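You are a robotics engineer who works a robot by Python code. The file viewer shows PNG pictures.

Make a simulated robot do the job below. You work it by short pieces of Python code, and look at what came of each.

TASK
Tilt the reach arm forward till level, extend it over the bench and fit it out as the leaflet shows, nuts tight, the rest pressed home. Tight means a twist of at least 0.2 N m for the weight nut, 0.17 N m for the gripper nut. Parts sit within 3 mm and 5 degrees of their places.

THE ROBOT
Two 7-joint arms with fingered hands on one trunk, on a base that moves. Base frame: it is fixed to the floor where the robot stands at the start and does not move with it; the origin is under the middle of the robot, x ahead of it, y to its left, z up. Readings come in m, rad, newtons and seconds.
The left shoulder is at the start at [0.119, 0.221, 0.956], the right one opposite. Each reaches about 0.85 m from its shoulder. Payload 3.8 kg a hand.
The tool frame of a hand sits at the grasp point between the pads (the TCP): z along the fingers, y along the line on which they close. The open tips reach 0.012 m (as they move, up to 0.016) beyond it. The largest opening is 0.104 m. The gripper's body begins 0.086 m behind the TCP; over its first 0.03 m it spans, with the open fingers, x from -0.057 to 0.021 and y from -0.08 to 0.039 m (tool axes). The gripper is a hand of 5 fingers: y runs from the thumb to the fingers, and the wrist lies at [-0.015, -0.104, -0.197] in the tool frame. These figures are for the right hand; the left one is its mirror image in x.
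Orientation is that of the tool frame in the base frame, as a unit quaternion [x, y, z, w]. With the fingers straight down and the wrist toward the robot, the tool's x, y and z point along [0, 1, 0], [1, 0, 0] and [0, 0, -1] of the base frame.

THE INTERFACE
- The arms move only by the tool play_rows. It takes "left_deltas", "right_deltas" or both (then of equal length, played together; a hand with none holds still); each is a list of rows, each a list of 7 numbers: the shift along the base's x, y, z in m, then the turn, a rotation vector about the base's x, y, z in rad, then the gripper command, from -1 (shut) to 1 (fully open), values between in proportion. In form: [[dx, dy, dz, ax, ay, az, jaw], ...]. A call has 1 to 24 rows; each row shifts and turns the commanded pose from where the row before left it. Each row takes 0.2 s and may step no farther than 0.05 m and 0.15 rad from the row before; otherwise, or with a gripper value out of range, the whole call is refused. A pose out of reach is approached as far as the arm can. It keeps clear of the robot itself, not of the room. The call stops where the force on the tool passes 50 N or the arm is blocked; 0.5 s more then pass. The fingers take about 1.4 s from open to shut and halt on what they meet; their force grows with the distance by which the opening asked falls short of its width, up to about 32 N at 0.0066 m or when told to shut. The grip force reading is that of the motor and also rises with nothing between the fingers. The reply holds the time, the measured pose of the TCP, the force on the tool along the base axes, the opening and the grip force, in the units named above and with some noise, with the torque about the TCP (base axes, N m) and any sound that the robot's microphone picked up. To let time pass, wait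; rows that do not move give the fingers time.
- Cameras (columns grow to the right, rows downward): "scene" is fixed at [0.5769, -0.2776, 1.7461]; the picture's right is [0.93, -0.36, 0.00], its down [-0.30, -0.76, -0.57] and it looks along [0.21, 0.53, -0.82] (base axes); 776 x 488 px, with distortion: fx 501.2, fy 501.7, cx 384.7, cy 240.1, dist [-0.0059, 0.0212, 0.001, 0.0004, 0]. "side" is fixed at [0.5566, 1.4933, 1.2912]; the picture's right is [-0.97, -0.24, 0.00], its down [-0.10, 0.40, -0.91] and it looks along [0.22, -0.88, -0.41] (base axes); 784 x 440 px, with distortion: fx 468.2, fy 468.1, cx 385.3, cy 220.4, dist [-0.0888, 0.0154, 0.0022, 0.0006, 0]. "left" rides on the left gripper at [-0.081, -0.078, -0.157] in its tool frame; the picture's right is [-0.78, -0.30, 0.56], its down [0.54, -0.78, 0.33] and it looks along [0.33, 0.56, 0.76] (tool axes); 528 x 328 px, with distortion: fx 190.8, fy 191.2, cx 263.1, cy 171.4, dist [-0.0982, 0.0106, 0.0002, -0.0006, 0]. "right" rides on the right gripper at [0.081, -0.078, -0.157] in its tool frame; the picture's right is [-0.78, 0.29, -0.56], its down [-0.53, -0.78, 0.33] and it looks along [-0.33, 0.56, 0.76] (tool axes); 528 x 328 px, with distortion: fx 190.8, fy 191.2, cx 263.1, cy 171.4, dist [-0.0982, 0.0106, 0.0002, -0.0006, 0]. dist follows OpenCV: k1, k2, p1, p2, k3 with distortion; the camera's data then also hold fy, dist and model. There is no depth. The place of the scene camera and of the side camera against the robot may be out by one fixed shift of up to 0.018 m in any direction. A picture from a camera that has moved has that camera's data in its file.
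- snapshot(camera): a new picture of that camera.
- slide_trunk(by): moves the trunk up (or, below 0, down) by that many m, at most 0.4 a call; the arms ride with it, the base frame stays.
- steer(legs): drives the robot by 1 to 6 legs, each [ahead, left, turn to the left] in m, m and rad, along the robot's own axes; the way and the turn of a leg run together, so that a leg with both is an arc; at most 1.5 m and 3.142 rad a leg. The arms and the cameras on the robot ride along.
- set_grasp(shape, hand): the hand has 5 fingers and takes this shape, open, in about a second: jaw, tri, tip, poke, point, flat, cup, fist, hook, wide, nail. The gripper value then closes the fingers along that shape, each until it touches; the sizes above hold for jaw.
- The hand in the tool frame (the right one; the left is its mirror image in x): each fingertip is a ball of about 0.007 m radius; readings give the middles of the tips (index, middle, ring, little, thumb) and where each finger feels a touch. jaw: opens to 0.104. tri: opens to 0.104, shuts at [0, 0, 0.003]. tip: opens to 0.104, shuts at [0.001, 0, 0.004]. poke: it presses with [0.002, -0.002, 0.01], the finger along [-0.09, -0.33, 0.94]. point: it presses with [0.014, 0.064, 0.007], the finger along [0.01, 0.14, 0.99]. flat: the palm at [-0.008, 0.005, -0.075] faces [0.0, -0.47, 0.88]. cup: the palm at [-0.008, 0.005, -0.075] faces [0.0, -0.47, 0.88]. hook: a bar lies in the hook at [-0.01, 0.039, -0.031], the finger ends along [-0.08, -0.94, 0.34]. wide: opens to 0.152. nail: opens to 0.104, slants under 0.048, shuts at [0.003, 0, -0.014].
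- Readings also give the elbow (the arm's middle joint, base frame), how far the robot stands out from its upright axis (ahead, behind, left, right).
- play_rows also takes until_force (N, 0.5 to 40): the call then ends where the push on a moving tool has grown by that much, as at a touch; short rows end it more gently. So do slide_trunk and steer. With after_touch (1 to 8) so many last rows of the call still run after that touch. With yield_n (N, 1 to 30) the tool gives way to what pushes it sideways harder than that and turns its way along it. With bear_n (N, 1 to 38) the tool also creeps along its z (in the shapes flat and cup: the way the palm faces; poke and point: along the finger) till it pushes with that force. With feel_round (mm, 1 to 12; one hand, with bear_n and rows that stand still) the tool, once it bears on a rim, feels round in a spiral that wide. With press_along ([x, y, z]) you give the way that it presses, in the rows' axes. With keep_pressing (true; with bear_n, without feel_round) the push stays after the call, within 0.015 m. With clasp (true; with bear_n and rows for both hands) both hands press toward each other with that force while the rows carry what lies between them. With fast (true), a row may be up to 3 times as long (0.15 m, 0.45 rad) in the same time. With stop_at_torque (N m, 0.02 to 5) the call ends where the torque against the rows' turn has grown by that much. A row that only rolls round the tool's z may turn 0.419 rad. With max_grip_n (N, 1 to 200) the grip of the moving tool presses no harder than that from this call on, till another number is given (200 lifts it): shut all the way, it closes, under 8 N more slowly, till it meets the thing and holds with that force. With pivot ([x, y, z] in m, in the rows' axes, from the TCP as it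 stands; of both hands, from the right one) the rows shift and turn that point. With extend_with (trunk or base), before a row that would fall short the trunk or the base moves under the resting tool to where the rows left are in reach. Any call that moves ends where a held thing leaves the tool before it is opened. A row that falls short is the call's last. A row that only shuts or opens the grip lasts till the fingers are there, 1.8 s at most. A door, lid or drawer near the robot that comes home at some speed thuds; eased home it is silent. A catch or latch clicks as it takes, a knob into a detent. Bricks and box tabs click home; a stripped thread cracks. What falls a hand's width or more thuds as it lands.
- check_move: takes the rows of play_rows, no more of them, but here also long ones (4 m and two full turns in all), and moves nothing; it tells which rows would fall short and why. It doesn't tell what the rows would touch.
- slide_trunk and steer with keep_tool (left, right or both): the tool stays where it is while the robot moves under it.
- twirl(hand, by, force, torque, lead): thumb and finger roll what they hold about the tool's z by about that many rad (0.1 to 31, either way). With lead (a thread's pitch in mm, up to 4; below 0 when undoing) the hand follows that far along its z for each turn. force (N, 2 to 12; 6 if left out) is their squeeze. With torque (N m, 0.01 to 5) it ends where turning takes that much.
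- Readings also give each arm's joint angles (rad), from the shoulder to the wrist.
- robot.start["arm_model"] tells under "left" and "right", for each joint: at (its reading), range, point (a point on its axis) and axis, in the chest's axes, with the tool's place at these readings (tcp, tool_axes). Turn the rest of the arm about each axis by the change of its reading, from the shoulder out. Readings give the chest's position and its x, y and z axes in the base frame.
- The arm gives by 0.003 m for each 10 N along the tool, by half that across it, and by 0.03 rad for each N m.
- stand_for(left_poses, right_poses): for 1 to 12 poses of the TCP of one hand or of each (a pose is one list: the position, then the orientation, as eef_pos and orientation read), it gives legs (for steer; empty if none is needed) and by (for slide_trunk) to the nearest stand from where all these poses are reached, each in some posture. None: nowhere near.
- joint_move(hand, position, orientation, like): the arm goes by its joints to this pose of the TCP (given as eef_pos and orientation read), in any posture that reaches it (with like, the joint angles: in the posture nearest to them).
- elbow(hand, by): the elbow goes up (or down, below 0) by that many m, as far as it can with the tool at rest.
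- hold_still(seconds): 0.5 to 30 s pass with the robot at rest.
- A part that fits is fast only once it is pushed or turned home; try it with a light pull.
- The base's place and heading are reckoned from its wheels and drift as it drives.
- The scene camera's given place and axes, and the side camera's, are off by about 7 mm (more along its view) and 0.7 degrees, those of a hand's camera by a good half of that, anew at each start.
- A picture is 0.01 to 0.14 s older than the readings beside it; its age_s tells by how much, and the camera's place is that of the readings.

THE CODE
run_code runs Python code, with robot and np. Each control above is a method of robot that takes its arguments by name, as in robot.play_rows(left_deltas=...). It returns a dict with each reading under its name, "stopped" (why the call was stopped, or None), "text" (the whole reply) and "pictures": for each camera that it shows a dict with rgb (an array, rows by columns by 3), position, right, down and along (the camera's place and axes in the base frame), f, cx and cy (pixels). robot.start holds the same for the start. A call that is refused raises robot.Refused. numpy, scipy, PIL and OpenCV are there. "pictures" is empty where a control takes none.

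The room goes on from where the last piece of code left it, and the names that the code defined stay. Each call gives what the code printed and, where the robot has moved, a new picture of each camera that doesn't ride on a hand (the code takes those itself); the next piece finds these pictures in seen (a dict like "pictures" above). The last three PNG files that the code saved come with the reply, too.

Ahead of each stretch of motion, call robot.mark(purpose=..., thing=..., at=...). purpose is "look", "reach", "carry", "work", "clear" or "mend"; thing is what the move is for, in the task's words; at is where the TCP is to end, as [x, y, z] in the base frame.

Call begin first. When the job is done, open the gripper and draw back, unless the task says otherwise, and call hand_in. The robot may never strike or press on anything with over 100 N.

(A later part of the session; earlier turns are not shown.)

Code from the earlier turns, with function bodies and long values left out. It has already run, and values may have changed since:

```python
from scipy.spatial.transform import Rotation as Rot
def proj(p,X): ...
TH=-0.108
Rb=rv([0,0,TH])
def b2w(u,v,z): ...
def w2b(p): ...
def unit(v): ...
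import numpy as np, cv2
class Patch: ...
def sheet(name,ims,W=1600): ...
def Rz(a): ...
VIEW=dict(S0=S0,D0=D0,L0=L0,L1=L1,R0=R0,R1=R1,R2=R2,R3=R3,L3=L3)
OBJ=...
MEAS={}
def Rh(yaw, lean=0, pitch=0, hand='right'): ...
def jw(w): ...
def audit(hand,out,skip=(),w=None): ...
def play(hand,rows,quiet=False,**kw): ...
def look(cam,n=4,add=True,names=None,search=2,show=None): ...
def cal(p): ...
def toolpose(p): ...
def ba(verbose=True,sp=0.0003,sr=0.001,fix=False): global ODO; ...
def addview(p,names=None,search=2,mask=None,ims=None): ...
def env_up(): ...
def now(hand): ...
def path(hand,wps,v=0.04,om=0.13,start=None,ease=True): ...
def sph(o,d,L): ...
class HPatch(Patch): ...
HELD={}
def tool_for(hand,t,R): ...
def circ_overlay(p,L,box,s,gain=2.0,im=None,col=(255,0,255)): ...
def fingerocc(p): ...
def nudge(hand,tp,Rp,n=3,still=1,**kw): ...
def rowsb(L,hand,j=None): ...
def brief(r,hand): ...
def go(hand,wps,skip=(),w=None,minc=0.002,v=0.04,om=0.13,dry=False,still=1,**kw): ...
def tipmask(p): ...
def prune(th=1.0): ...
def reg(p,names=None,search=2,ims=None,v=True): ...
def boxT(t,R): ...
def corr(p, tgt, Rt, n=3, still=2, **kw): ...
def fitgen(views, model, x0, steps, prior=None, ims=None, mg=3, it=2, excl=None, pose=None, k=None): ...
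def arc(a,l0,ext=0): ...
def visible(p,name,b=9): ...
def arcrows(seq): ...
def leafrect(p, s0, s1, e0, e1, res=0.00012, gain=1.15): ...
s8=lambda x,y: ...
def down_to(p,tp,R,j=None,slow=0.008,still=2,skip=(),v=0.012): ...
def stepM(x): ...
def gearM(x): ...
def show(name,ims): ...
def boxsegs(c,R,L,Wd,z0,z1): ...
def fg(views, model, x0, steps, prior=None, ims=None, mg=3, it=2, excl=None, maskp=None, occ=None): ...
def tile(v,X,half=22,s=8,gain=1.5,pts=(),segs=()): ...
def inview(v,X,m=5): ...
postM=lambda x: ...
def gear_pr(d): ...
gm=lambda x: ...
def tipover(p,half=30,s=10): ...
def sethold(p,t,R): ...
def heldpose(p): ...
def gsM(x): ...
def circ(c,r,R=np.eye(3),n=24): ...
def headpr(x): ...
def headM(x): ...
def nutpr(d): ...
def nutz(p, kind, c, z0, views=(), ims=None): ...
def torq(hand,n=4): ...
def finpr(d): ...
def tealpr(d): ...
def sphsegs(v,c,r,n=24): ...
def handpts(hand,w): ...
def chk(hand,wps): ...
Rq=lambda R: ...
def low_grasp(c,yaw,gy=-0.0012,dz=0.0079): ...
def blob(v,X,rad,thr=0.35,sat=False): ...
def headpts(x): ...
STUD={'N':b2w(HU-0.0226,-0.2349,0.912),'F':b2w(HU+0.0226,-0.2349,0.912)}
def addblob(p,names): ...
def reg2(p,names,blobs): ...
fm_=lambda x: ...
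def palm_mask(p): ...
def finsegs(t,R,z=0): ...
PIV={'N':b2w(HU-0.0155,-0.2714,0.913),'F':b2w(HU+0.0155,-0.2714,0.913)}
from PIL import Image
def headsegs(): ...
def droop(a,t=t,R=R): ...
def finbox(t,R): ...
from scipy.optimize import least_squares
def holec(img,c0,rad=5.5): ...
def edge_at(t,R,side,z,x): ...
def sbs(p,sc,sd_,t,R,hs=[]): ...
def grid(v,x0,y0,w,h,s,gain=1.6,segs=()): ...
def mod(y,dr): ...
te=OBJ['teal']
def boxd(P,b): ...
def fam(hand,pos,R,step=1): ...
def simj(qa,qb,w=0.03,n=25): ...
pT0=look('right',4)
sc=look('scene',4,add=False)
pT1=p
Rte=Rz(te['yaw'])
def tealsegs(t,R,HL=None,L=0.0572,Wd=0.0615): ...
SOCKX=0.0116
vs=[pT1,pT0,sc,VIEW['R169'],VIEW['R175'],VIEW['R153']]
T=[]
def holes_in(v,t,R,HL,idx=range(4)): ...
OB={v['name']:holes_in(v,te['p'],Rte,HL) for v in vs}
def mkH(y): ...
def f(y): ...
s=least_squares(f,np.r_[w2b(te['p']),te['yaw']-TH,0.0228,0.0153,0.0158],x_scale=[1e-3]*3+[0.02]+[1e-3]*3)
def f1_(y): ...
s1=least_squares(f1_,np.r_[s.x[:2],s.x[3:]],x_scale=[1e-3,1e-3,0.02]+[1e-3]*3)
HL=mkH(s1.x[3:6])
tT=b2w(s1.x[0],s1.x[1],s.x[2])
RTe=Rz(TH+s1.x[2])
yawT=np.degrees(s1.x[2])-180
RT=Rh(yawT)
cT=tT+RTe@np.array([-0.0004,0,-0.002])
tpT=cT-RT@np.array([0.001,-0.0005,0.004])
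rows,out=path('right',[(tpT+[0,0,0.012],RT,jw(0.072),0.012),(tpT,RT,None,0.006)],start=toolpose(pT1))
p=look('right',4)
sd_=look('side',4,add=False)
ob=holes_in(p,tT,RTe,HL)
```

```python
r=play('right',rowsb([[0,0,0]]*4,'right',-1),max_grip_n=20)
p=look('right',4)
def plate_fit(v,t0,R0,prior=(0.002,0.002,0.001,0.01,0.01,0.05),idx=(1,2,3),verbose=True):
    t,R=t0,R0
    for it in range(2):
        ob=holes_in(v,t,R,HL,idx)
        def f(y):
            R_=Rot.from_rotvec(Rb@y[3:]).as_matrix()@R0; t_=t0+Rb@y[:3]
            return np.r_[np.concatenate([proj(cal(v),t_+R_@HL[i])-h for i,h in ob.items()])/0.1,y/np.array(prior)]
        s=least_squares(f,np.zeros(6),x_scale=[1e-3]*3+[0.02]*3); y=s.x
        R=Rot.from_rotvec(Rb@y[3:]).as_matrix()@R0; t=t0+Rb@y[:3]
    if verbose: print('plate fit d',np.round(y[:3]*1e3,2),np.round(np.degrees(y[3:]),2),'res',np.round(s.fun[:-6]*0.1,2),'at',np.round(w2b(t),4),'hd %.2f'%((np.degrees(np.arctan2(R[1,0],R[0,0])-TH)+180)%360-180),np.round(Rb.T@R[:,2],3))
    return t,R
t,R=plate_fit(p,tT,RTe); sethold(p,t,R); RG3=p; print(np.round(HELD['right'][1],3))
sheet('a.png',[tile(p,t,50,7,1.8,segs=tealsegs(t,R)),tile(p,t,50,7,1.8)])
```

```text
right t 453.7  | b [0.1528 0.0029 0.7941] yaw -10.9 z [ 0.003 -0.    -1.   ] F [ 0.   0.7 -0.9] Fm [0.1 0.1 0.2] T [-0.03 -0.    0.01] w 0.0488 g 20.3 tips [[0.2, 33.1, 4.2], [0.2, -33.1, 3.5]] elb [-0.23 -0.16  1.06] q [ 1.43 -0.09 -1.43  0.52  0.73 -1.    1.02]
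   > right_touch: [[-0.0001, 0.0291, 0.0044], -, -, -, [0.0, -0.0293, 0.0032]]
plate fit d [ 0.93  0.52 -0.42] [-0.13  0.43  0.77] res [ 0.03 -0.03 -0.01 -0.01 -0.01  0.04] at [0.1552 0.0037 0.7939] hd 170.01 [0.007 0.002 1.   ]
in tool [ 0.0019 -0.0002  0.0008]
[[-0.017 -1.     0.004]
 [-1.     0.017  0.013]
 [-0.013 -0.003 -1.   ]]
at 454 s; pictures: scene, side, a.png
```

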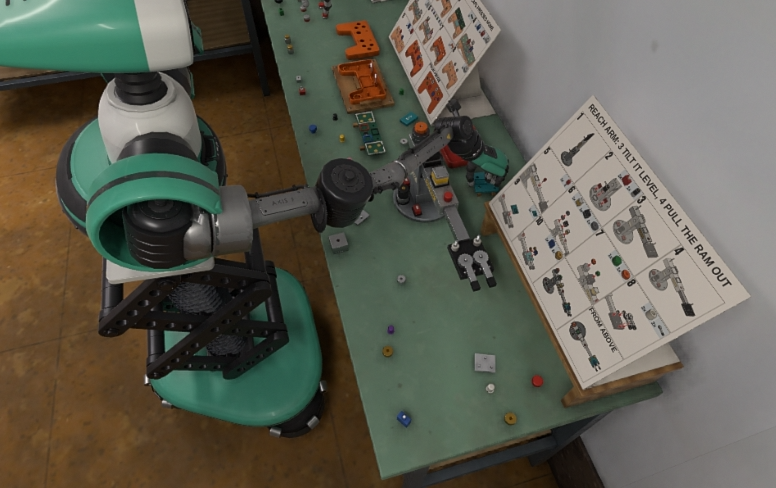

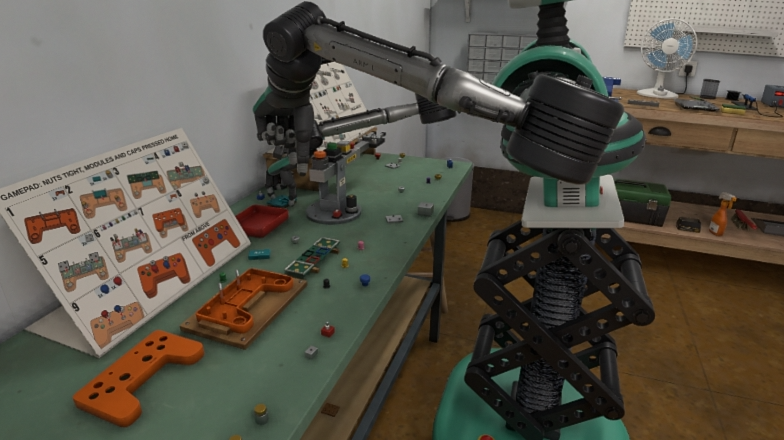

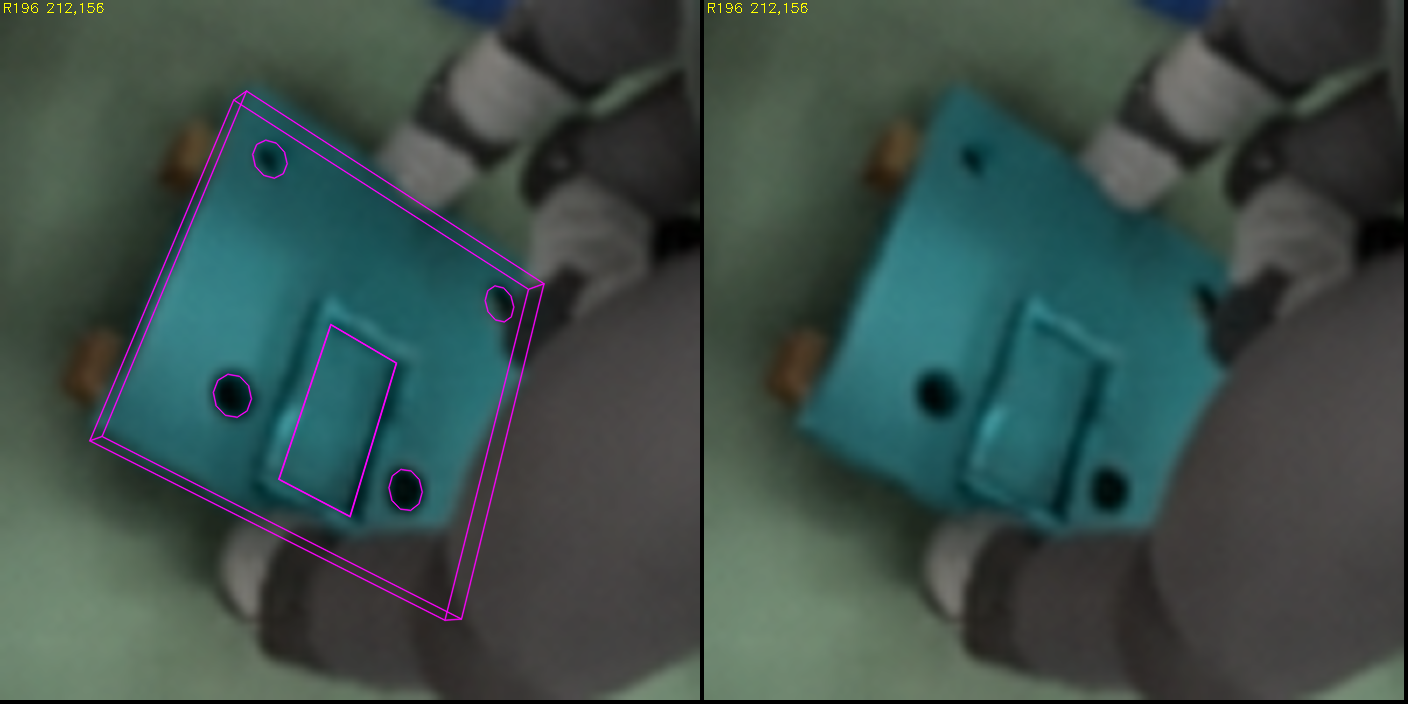

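```python
te['gone']=True
RtT=Rz(TH-np.pi/2); sm=(STUD['N']+STUD['F'])/2; pm=(PIV['N']+PIV['F'])/2; print(w2b(sm),w2b(pm))
tgtT=0.5*((sm+RtT@np.array([0.0206,0,0]))+(pm-RtT@np.array([HL[2,0],0,0]))); tgtT[2]=0.927; print(w2b(tgtT))
robot.mark(purpose='carry',thing='teal top plate',at=[float(a) for a in tool_for('right',tgtT,RtT)[0]])
r=play('right',rowsb([[0,0,0.004],[0,0,0.008],[0,0,0.014],[0,0,0.02]],'right',-1))
p=look('right',4); t,R=heldpose(p); t,R=plate_fit(p,t,R,prior=(0.001,0.001,0.001,0.02,0.1,0.03))
sheet('a.png',[tile(p,t,50,7,1.8,segs=tealsegs(t,R)),tile(p,t,50,7,1.8)])
hov=tgtT.copy(); hov[2]=0.941+0.004+0.012
tp,Rp=tool_for('right',hov,RtT); print(w2b(tp))
W=[(b2w(0.145,0.0,0.92),Rh(-8),-1),(b2w(0.07,-0.04,1.01),Rh(15),-1),(b2w(0.01,-0.15,1.015),Rh(55),-1),(tp+[0,0,0.025],Rp,-1),(tp,Rp,-1,0.012)]
rows=go('right',W,dry=True); print(len(rows))
```

```text
[-0.0044 -0.2348  0.912 ] [-0.0044 -0.2714  0.913 ]
[-0.0044 -0.2558  0.927 ]
right t 454.9  | b [0.1547 0.0032 0.8418] yaw -10.9 z [ 0.003 -0.    -1.   ] F [-1.5 -0.2  0.8]  T [ 0.01  0.05 -0.05] w 0.0486 g 19.4 tips [[0.2, 33.1, 4.2], [0.2, -33.1, 3.5]] elb [-0.22 -0.18  1.08] q [ 1.52 -0.01 -1.46  0.67  0.8  -1.09  1.05]
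   > right_touch: [[-0.0004, 0.0286, 0.0037], -, -, -, [0.0004, -0.0286, 0.0025]]
plate fit d [ 0.13 -0.27  1.92] [ 2.2  -1.16  0.95] res [ 0.04  0.09  0.02 -0.06 -0.07 -0.02] at [0.1551 0.0024 0.8434] hd 170.89 [-0.011 -0.038  0.999]
[-0.0025 -0.2557  0.9578]
rows 19 clear [('studF', 17.5), ('studN', 20.5), ('pivF', 21.2), ('pivN', 22.5)] ik [0.41, 0.69, 0.9, 0.91, 0.82, 0.58, 0.58, 0.58]
check: every row is in reach
right fingertips at the last pose, as now bent (base frame): [[0.942, 0.186, 0.953], [0.947, 0.149, 1.015], [0.962, 0.144, 1.022], [0.974, 0.142, 1.028], [0.934, 0.12, 0.954]]
20
at 455 s; pictures: scene, side, a.png
```

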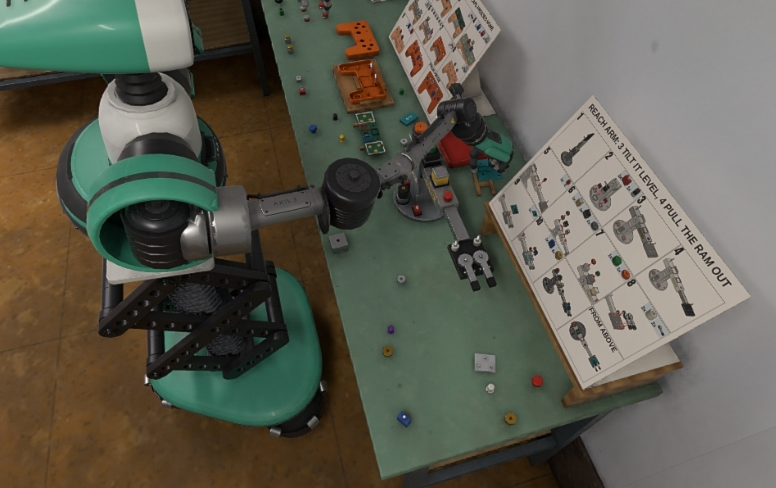

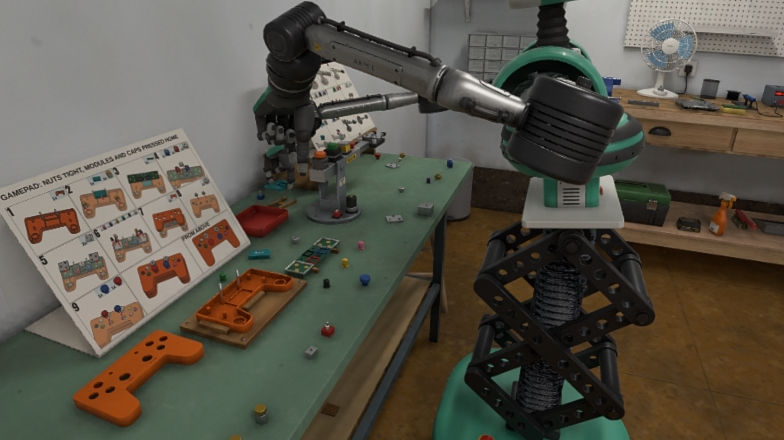

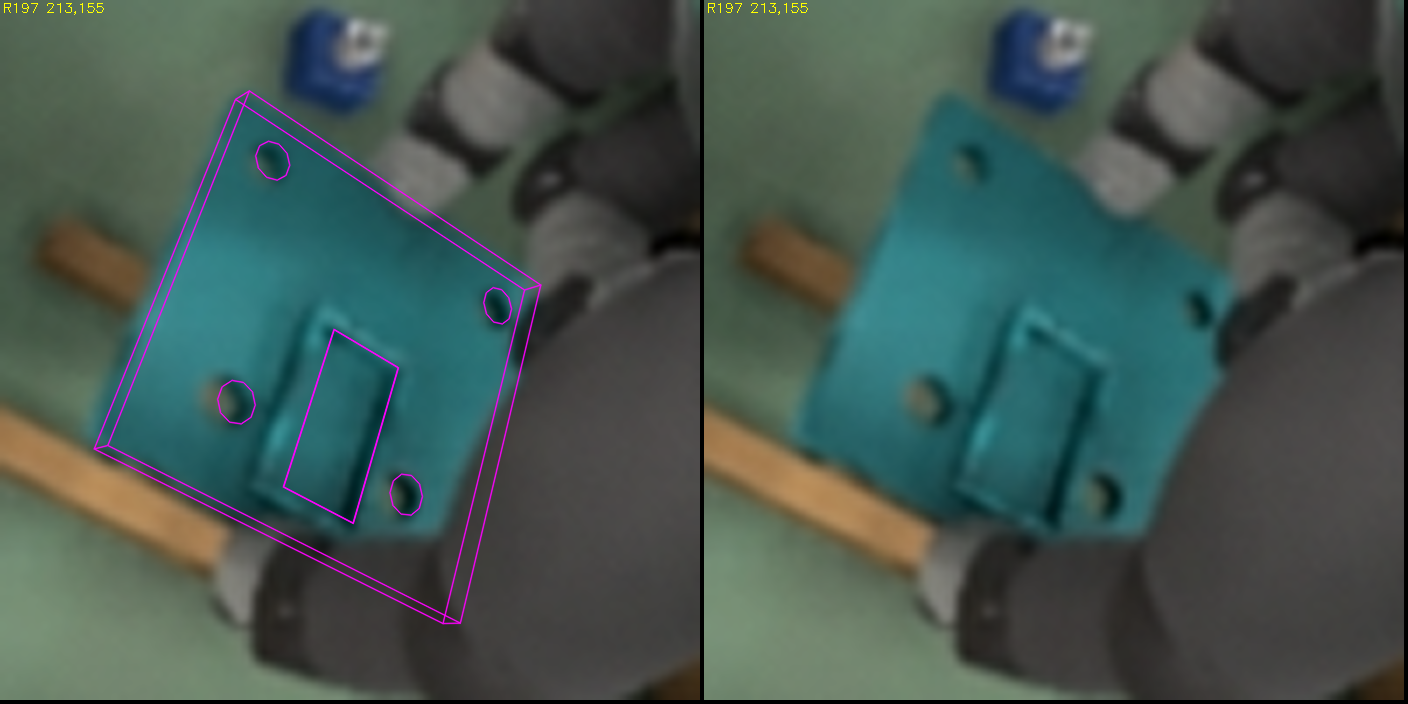

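```python
r=go('right',W,still=2)
p=look('right',4); sc=look('scene',4,add=False); sd_=look('side',4,add=False)
Image.fromarray(np.clip(p['rgb']*1.3,0,255).astype('uint8')).resize((1584,984),Image.BICUBIC).save('b.png')
reg(p,['pin2','green2','greynut','sw1','sw2','gear2'])
t,R=heldpose(p); print('held',np.round(w2b(t),4),np.degrees(np.arctan2(R[1,0],R[0,0])-TH),np.round(Rb.T@R[:,2],3)); print('tool',np.round(w2b(toolpose(p)[0]),4))
def sbt(p,sc,sd_,t,R,hs=[]):
    sheet('a.png',[tile(p,t,52,5,1.6,segs=tealsegs(t,R)+hs),tile(sc,t,32,8,1.5,segs=tealsegs(t,R)+hs),tile(sd_,t,20,13,1.4,segs=tealsegs(t,R)),tile(p,t,52,5,1.6),tile(sc,t,32,8,1.5),tile(sd_,t,20,13,1.4)])
sbt(p,sc,sd_,t,R,headsegs())
```

```text
rows 19 clear [('studF', 17.5), ('studN', 20.5), ('pivF', 21.2), ('pivN', 22.5)] ik [0.41, 0.69, 0.9, 0.91, 0.82, 0.58, 0.58, 0.58]
right t 459.2  | b [-0.002  -0.2544  0.9555] yaw 89.1 z [-0.002  0.008 -1.   ] F [-0.3  0.7 -1.2] Fm [ 0.5  0.  -0.3] T [ 0.01  0.01 -0.02] w 0.0482 g 19.9 tips [[0.2, 33.1, 4.2], [0.2, -33.1, 3.5]] elb [-0.3  -0.43  1.09] q [ 1.44  0.89 -1.04  1.25  1.92 -1.57 -1.2 ]
   > right_touch: [[0.0001, 0.0297, 0.0038], -, -, -, [-0.0003, -0.0281, 0.003]]
R198 dp [-0.1 -0.1  0.8  0.2  0.  -0.1] [('brass1', 0.27), ('greynut', 0.12), ('purple', 0.84), ('pink', 0.51), ('sw2', 0.07), ('sw1', 0.61), ('pin2', 0.08), ('green2', 0.22), ('orange2', 0.1)] dropped [('R198', 'greynut2'), ('R198', 'step2'), ('R198', 'w1on'), ('R198', 'w2on'), ('R198', 'spF'), ('R198', 'spN')]
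held [-0.0031 -0.2563  0.9558] -90.06669765644386 [-0.004  0.003  1.   ]
tool [-0.0012 -0.2561  0.9566]
at 459 s; pictures: scene, side, b.png, a.png
```

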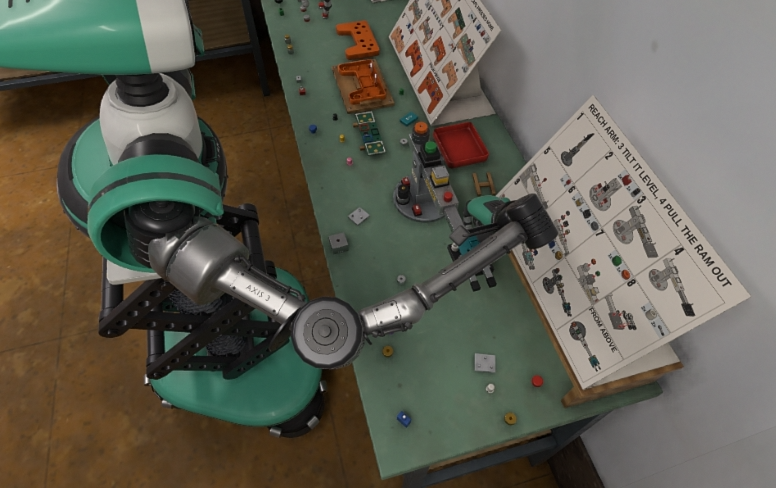

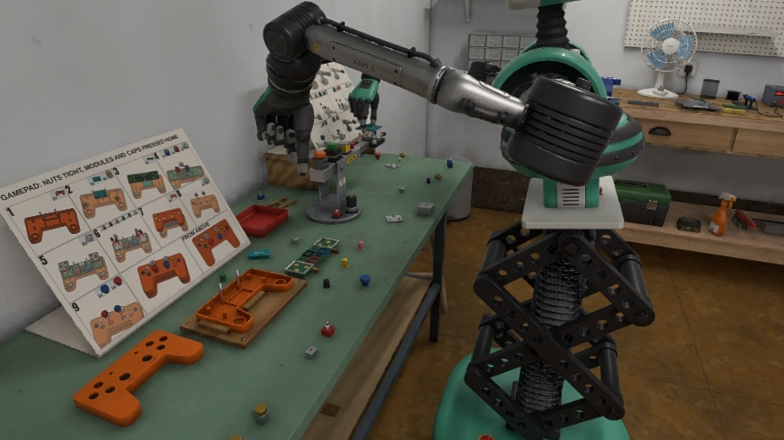

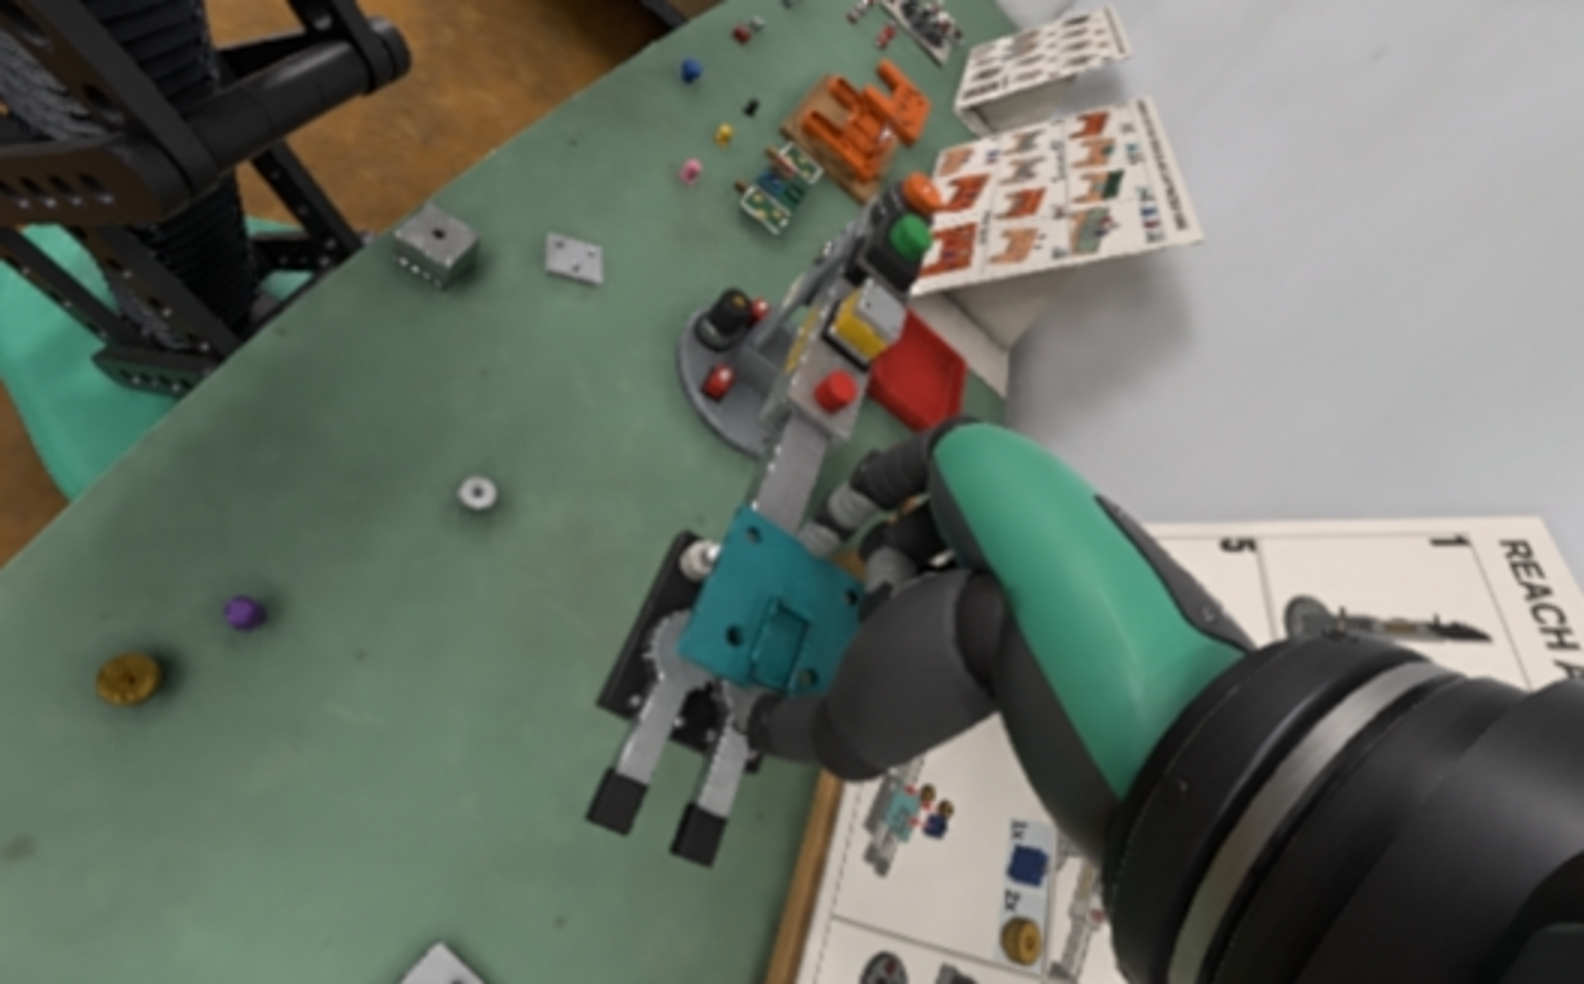

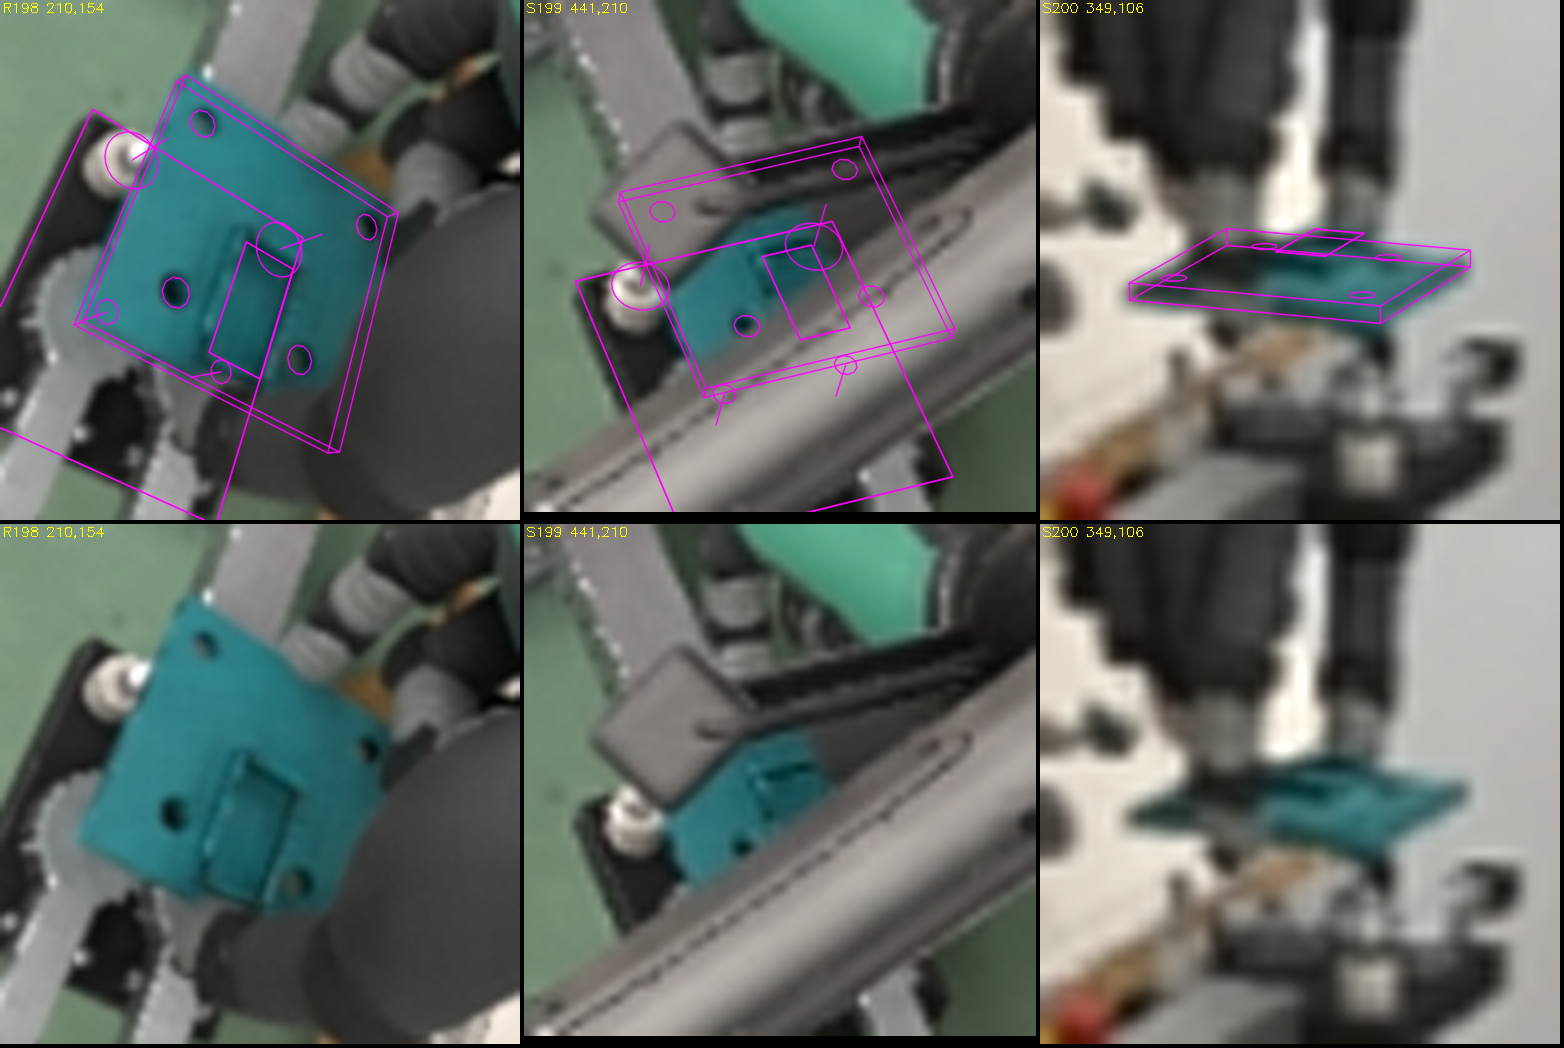

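```python
addblob(p,['hgN1','hgN0','hgF0']); ba(False,sp=0.0005,sr=0.0007)
print('dp',np.round(p['dp']*1e3,1),[(k[1],np.round(proj(cal(p),OBJ[k[1]]['p'])-m[0],2).tolist()) for k,m in MEAS.items() if k[0]==p['name']])
t,R=heldpose(p); print('held',np.round(w2b(t),4))
f2=OBJ['f2on']
pins=sum([circ(OBJ[k]['p'],0.0015,np.eye(3),8) for k in ('hgN1','hgN0','hgF0')],[])
sheet('a.png',[grid(p,195,160,100,100,12,gain=1.6,segs=tealsegs(t,R)+pins+circ(OBJ['spN']['p'],0.007,np.eye(3))+finsegs(f2['p'],Rz(f2['yaw'])))])
sheet('b.png',[grid(p,220,162,75,75,10.5,gain=2.0),grid(RG3,220,162,75,75,10.5,gain=2.2)])
sheet('c.png',[grid(sd_,352,118,38,30,30,gain=1.3,segs=tealsegs(t,R)+headsegs())])
```

```text
dp [-0.2  0.2  0.5  0.3 -0.1 -0.3] [('brass1', [-0.55, 0.3]), ('greynut', [0.02, 0.2]), ('purple', [0.49, -0.28]), ('pink', [-0.52, -0.09]), ('sw2', [-0.06, 0.05]), ('sw1', [0.61, 0.14]), ('pin2', [0.01, 0.07]), ('green2', [0.19, -0.2]), ('orange2', [0.13, 0.06]), ('hgN1', [-1.15, -0.87]), ('hgF0', [-1.83, -1.04])]
held [-0.0032 -0.256   0.9556]
at 459 s; pictures: a.png, b.png, c.png
```

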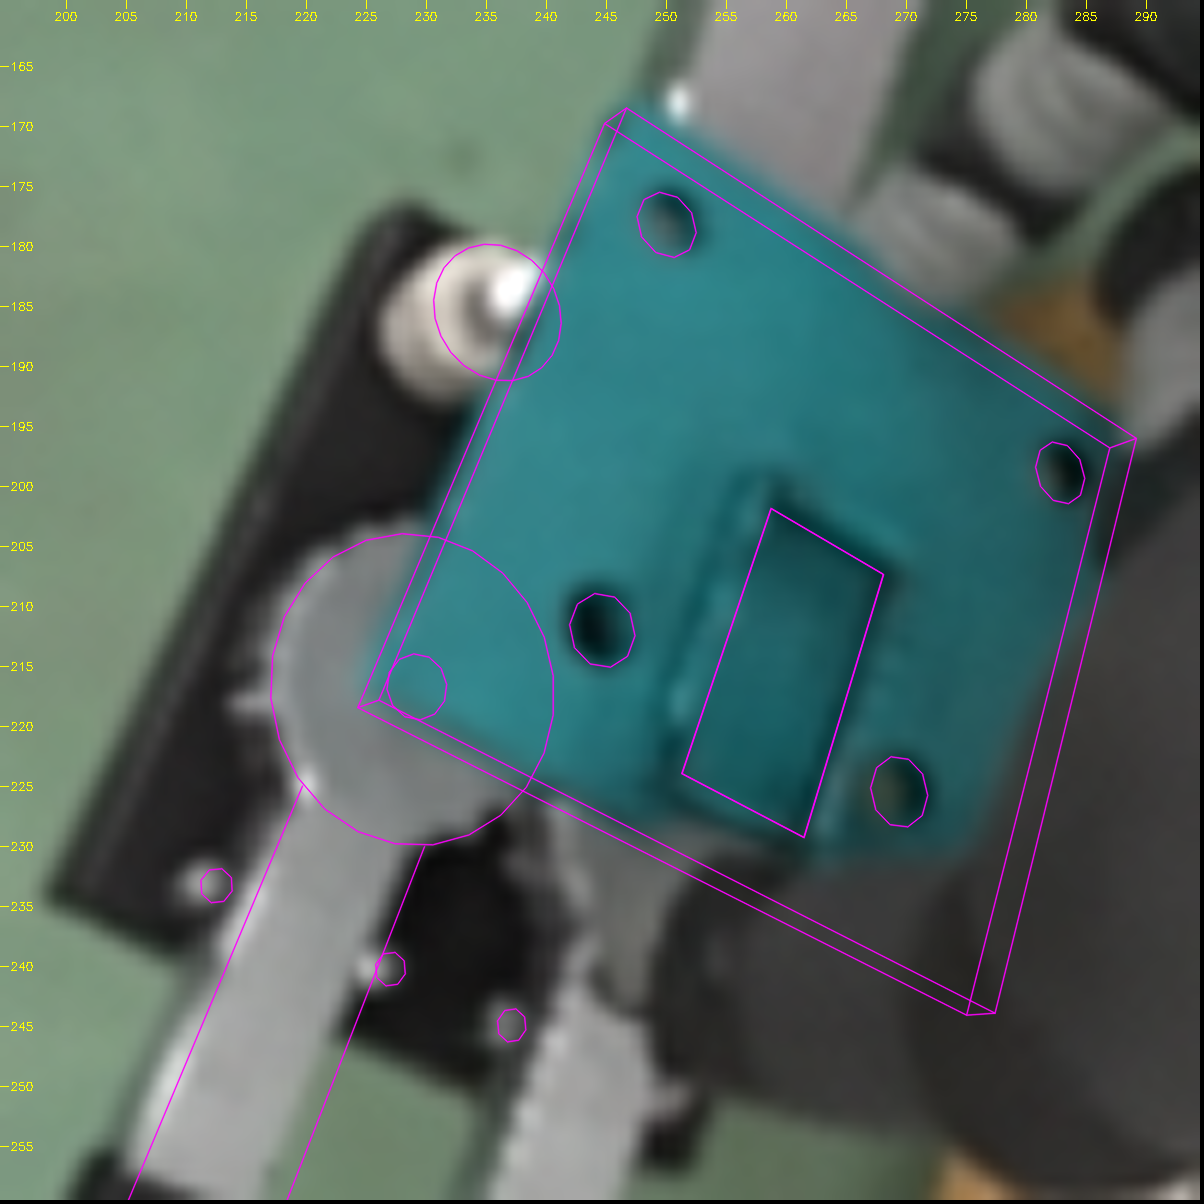

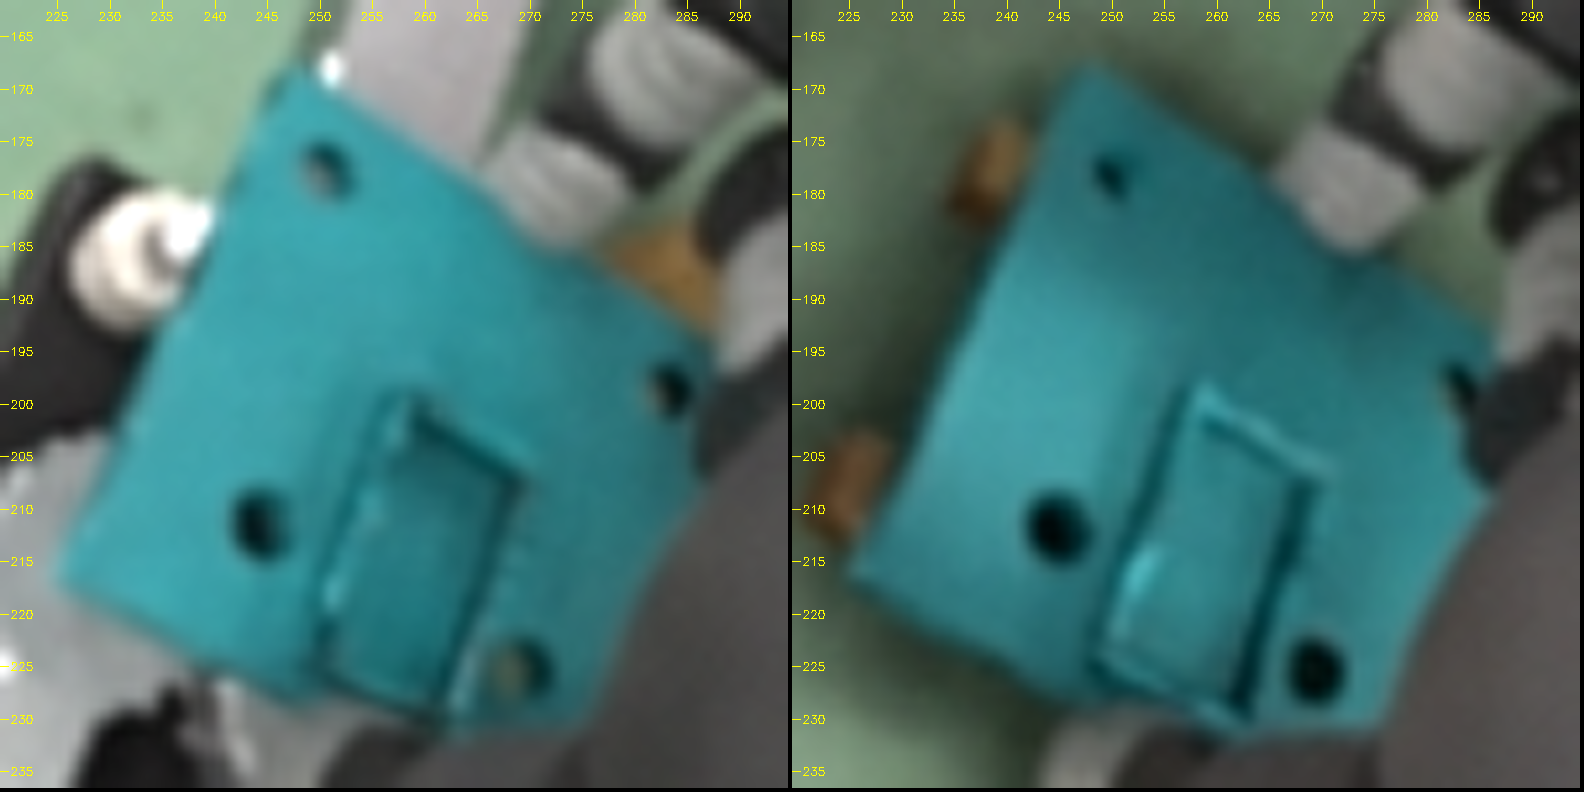

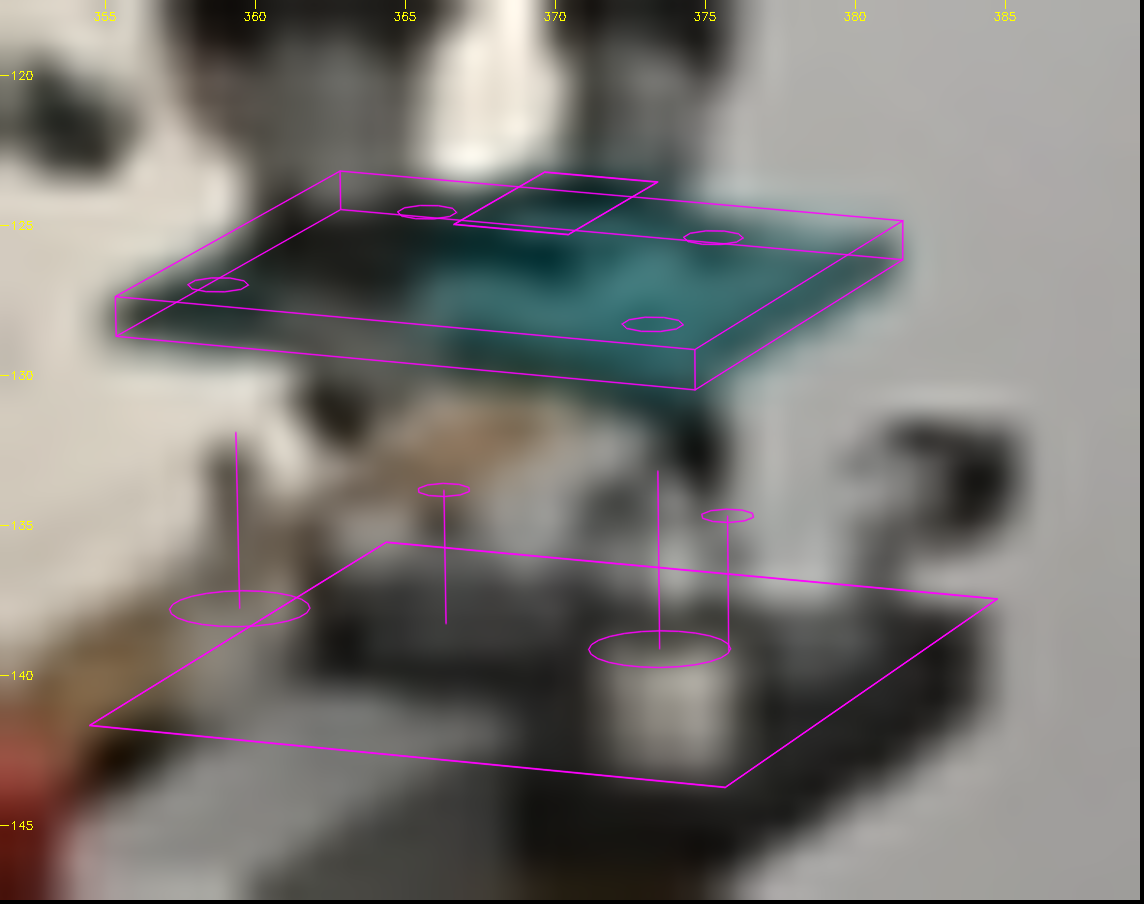

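```python
for k in ('hgN1','hgF0','hgN0','brass1','purple','pink','sw1'): MEAS.pop((p['name'],k),None)
ba(False,sp=0.0005,sr=0.0007)
def bblob(v,c,rad=2.6):
    g=np.asarray(v['rgb'],float).mean(2); yy,xx=np.mgrid[:g.shape[0],:g.shape[1]]; c=np.array(c,float)
    for i in range(3):
        m=np.hypot(xx-c[0],yy-c[1])<rad; w=g[m]-np.percentile(g[m],25); w=np.clip(w,0,None); c=np.array([(w*xx[m]).sum(),(w*yy[m]).sum()])/w.sum()
    return c
for k,c in (('hgN1',(211.7,233)),('hgF0',(236.7,244.7))):
    b=bblob(p,c,2.2); print(k,np.round(b,2),np.round(proj(cal(p),OBJ[k]['p']),2),np.round(w2b(OBJ[k]['p']),4)); MEAS[(p['name'],k)]=(b,)+tuple(MEAS[('R130','greynut')][1:])
ba(False,sp=0.0005,sr=0.0007)
print('dp',np.round(p['dp']*1e3,1),[(k[1],np.round(proj(cal(p),OBJ[k[1]]['p'])-m[0],2).tolist()) for k,m in MEAS.items() if k[0]==p['name']])
for k in ('hgN1','hgN0','hgF0','hgF1','hpN','hpF','spN','spF'): print(k,np.round(w2b(OBJ[k]['p']),4))
t,R=heldpose(p); ray_=unit(t-cal(p)['position']); t=t+ray_*0.0007; sethold(p,t,R); print('held',np.round(w2b(t),4))
sheet('a.png',[grid(p,195,160,100,100,12,gain=1.3,segs=tealsegs(t,R)+sum([circ(OBJ[k]['p'],0.0015,np.eye(3),8) for k in ('hgN1','hgN0','hgF0')],[])+circ(b2w(-0.0274,-0.235,0.923),0.007,np.eye(3))+circ(b2w(-0.0274,-0.235,0.913),0.007,np.eye(3))+finsegs(f2['p'],Rz(f2['yaw'])))])
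```

```text
hgN1 [211.37 233.1 ] [212.44 233.  ] [-0.0286 -0.294   0.9181]
hgF0 [236.6  244.96] [237.02 244.65] [ 0.0025 -0.2941  0.9182]
dp [ 0.3  0.2  0.6  0.  -0.1  0.6] [('greynut', [-0.16, 0.08]), ('sw2', [-0.15, 0.02]), ('pin2', [-0.18, 0.02]), ('green2', [0.09, -0.23]), ('orange2', [0.09, 0.05]), ('hgN1', [0.71, 0.04]), ('hgF0', [0.1, -0.1])]
hgN1 [-0.0286 -0.294   0.9181]
hgN0 [-0.0105 -0.2941  0.918 ]
hgF0 [ 0.0025 -0.2941  0.9181]
hgF1 [ 0.0205 -0.2941  0.918 ]
hpN [-0.0199 -0.2711  0.9266]
hpF [ 0.0112 -0.2712  0.9262]
spN [-0.027  -0.2343  0.923 ]
spF [ 0.0187 -0.2348  0.9229]
in tool [0.0016 0.0001 0.0013]
held [-0.0025 -0.2556  0.9551]
at 459 s; pictures: a.png
```

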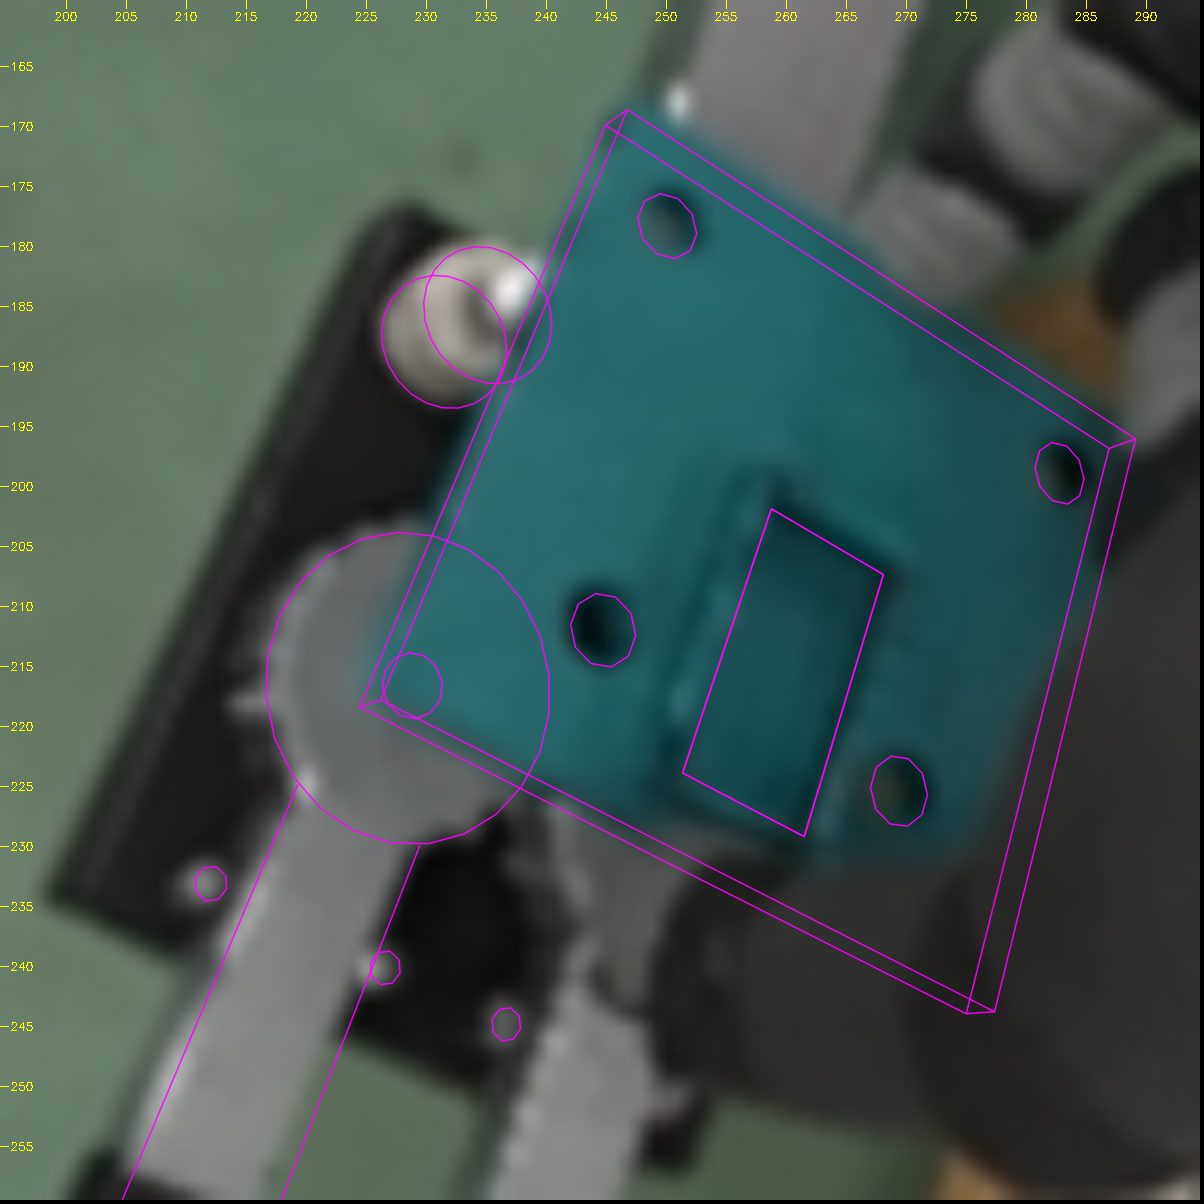

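```python
tgtT=b2w(-0.0042,-0.2555,0.927); hov=tgtT.copy(); hov[2]=0.948
r=corr(p,hov,RtT,n=2,still=2)
p=look('right',4,add=False) if False else look('right',4); sc=look('scene',4,add=False); sd_=look('side',4,add=False)
def regT(p):
    for k in [k for k in MEAS if k[0]==p['name'] and k[1] not in('greynut','sw2','pin2','green2','orange2')]: del MEAS[k]
    addview(p,['pin2','green2','greynut','sw2'],2,mask=tipmask(p)); ba(False,sp=0.0005,sr=0.0007)
    for k,off in (('hgN1',[-0.6,0]),('hgF0',[0,0])):
        c=proj(cal(p),OBJ[k]['p']); b=bblob(p,c+off,2.2)
        if np.linalg.norm(b-c-off)<1.2: MEAS[(p['name'],k)]=(b-off,)+tuple(MEAS[('R130','greynut')][1:])
    ba(False,sp=0.0005,sr=0.0007)
    print('dp',np.round(p['dp']*1e3,1),[(k[1],np.round(proj(cal(p),OBJ[k[1]]['p'])-m[0],2).tolist()) for k,m in MEAS.items() if k[0]==p['name']])
regT(p)
t,R=heldpose(p); print('held',np.round(w2b(t),4),np.degrees(np.arctan2(R[1,0],R[0,0])-TH),np.round(Rb.T@R[:,2],3))
def studsegs():
    S=[]
    for du in (-0.023,0.023):
        S+=circ(b2w(-0.0042+du,-0.2349,0.923),0.007,np.eye(3))+circ(b2w(-0.0042+du,-0.2349,0.941),0.002,np.eye(3),8)
    return S+sum([circ(OBJ[k]['p'],0.0015,np.eye(3),8) for k in ('hgN1','hgN0','hgF0')],[])
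sheet('a.png',[grid(p,195,160,100,100,12,gain=1.3,segs=tealsegs(t,R)+studsegs()+finsegs(f2['p'],Rz(f2['yaw'])))])
sheet('c.png',[grid(sd_,352,118,38,30,20,gain=1.3,segs=tealsegs(t,R)+studsegs()),grid(sd_,352,118,38,30,20,gain=1.3)])
```

```text
corr [-1.7  0.1 -7.1] [0.2 0.2 0. ]
right t 460.1  | b [-0.0047 -0.2556  0.9499] yaw 89.1 z [-0.002  0.008 -1.   ] F [-0.4  0.1 -0.4] Fm [-0.1  0.1 -0.4] T [-0.02 -0.    0.  ] w 0.0482 g 20.6 tips [[0.2, 33.1, 4.2], [0.2, -33.1, 3.5]] elb [-0.31 -0.43  1.09] q [ 1.44  0.91 -1.07  1.26  1.93 -1.54 -1.21]
   > right_touch: [[-0.0001, 0.0303, 0.0041], -, -, -, [0.0001, -0.0286, 0.0032]]
dp [-0.  -0.2 -0.2 -0.2  0.1 -0.2] [('greynut', [-0.05, 0.03]), ('sw2', [-0.01, 0.01]), ('pin2', [-0.12, -0.01]), ('green2', [0.21, 0.23]), ('orange2', [0.01, -0.06]), ('hgN1', [-0.21, 0.06]), ('hgF0', [0.31, -0.14])]
held [-0.0045 -0.2559  0.9487] -90.03465038079928 [-0.003  0.004  1.   ]
at 460 s; pictures: scene, side, a.png, c.png
```

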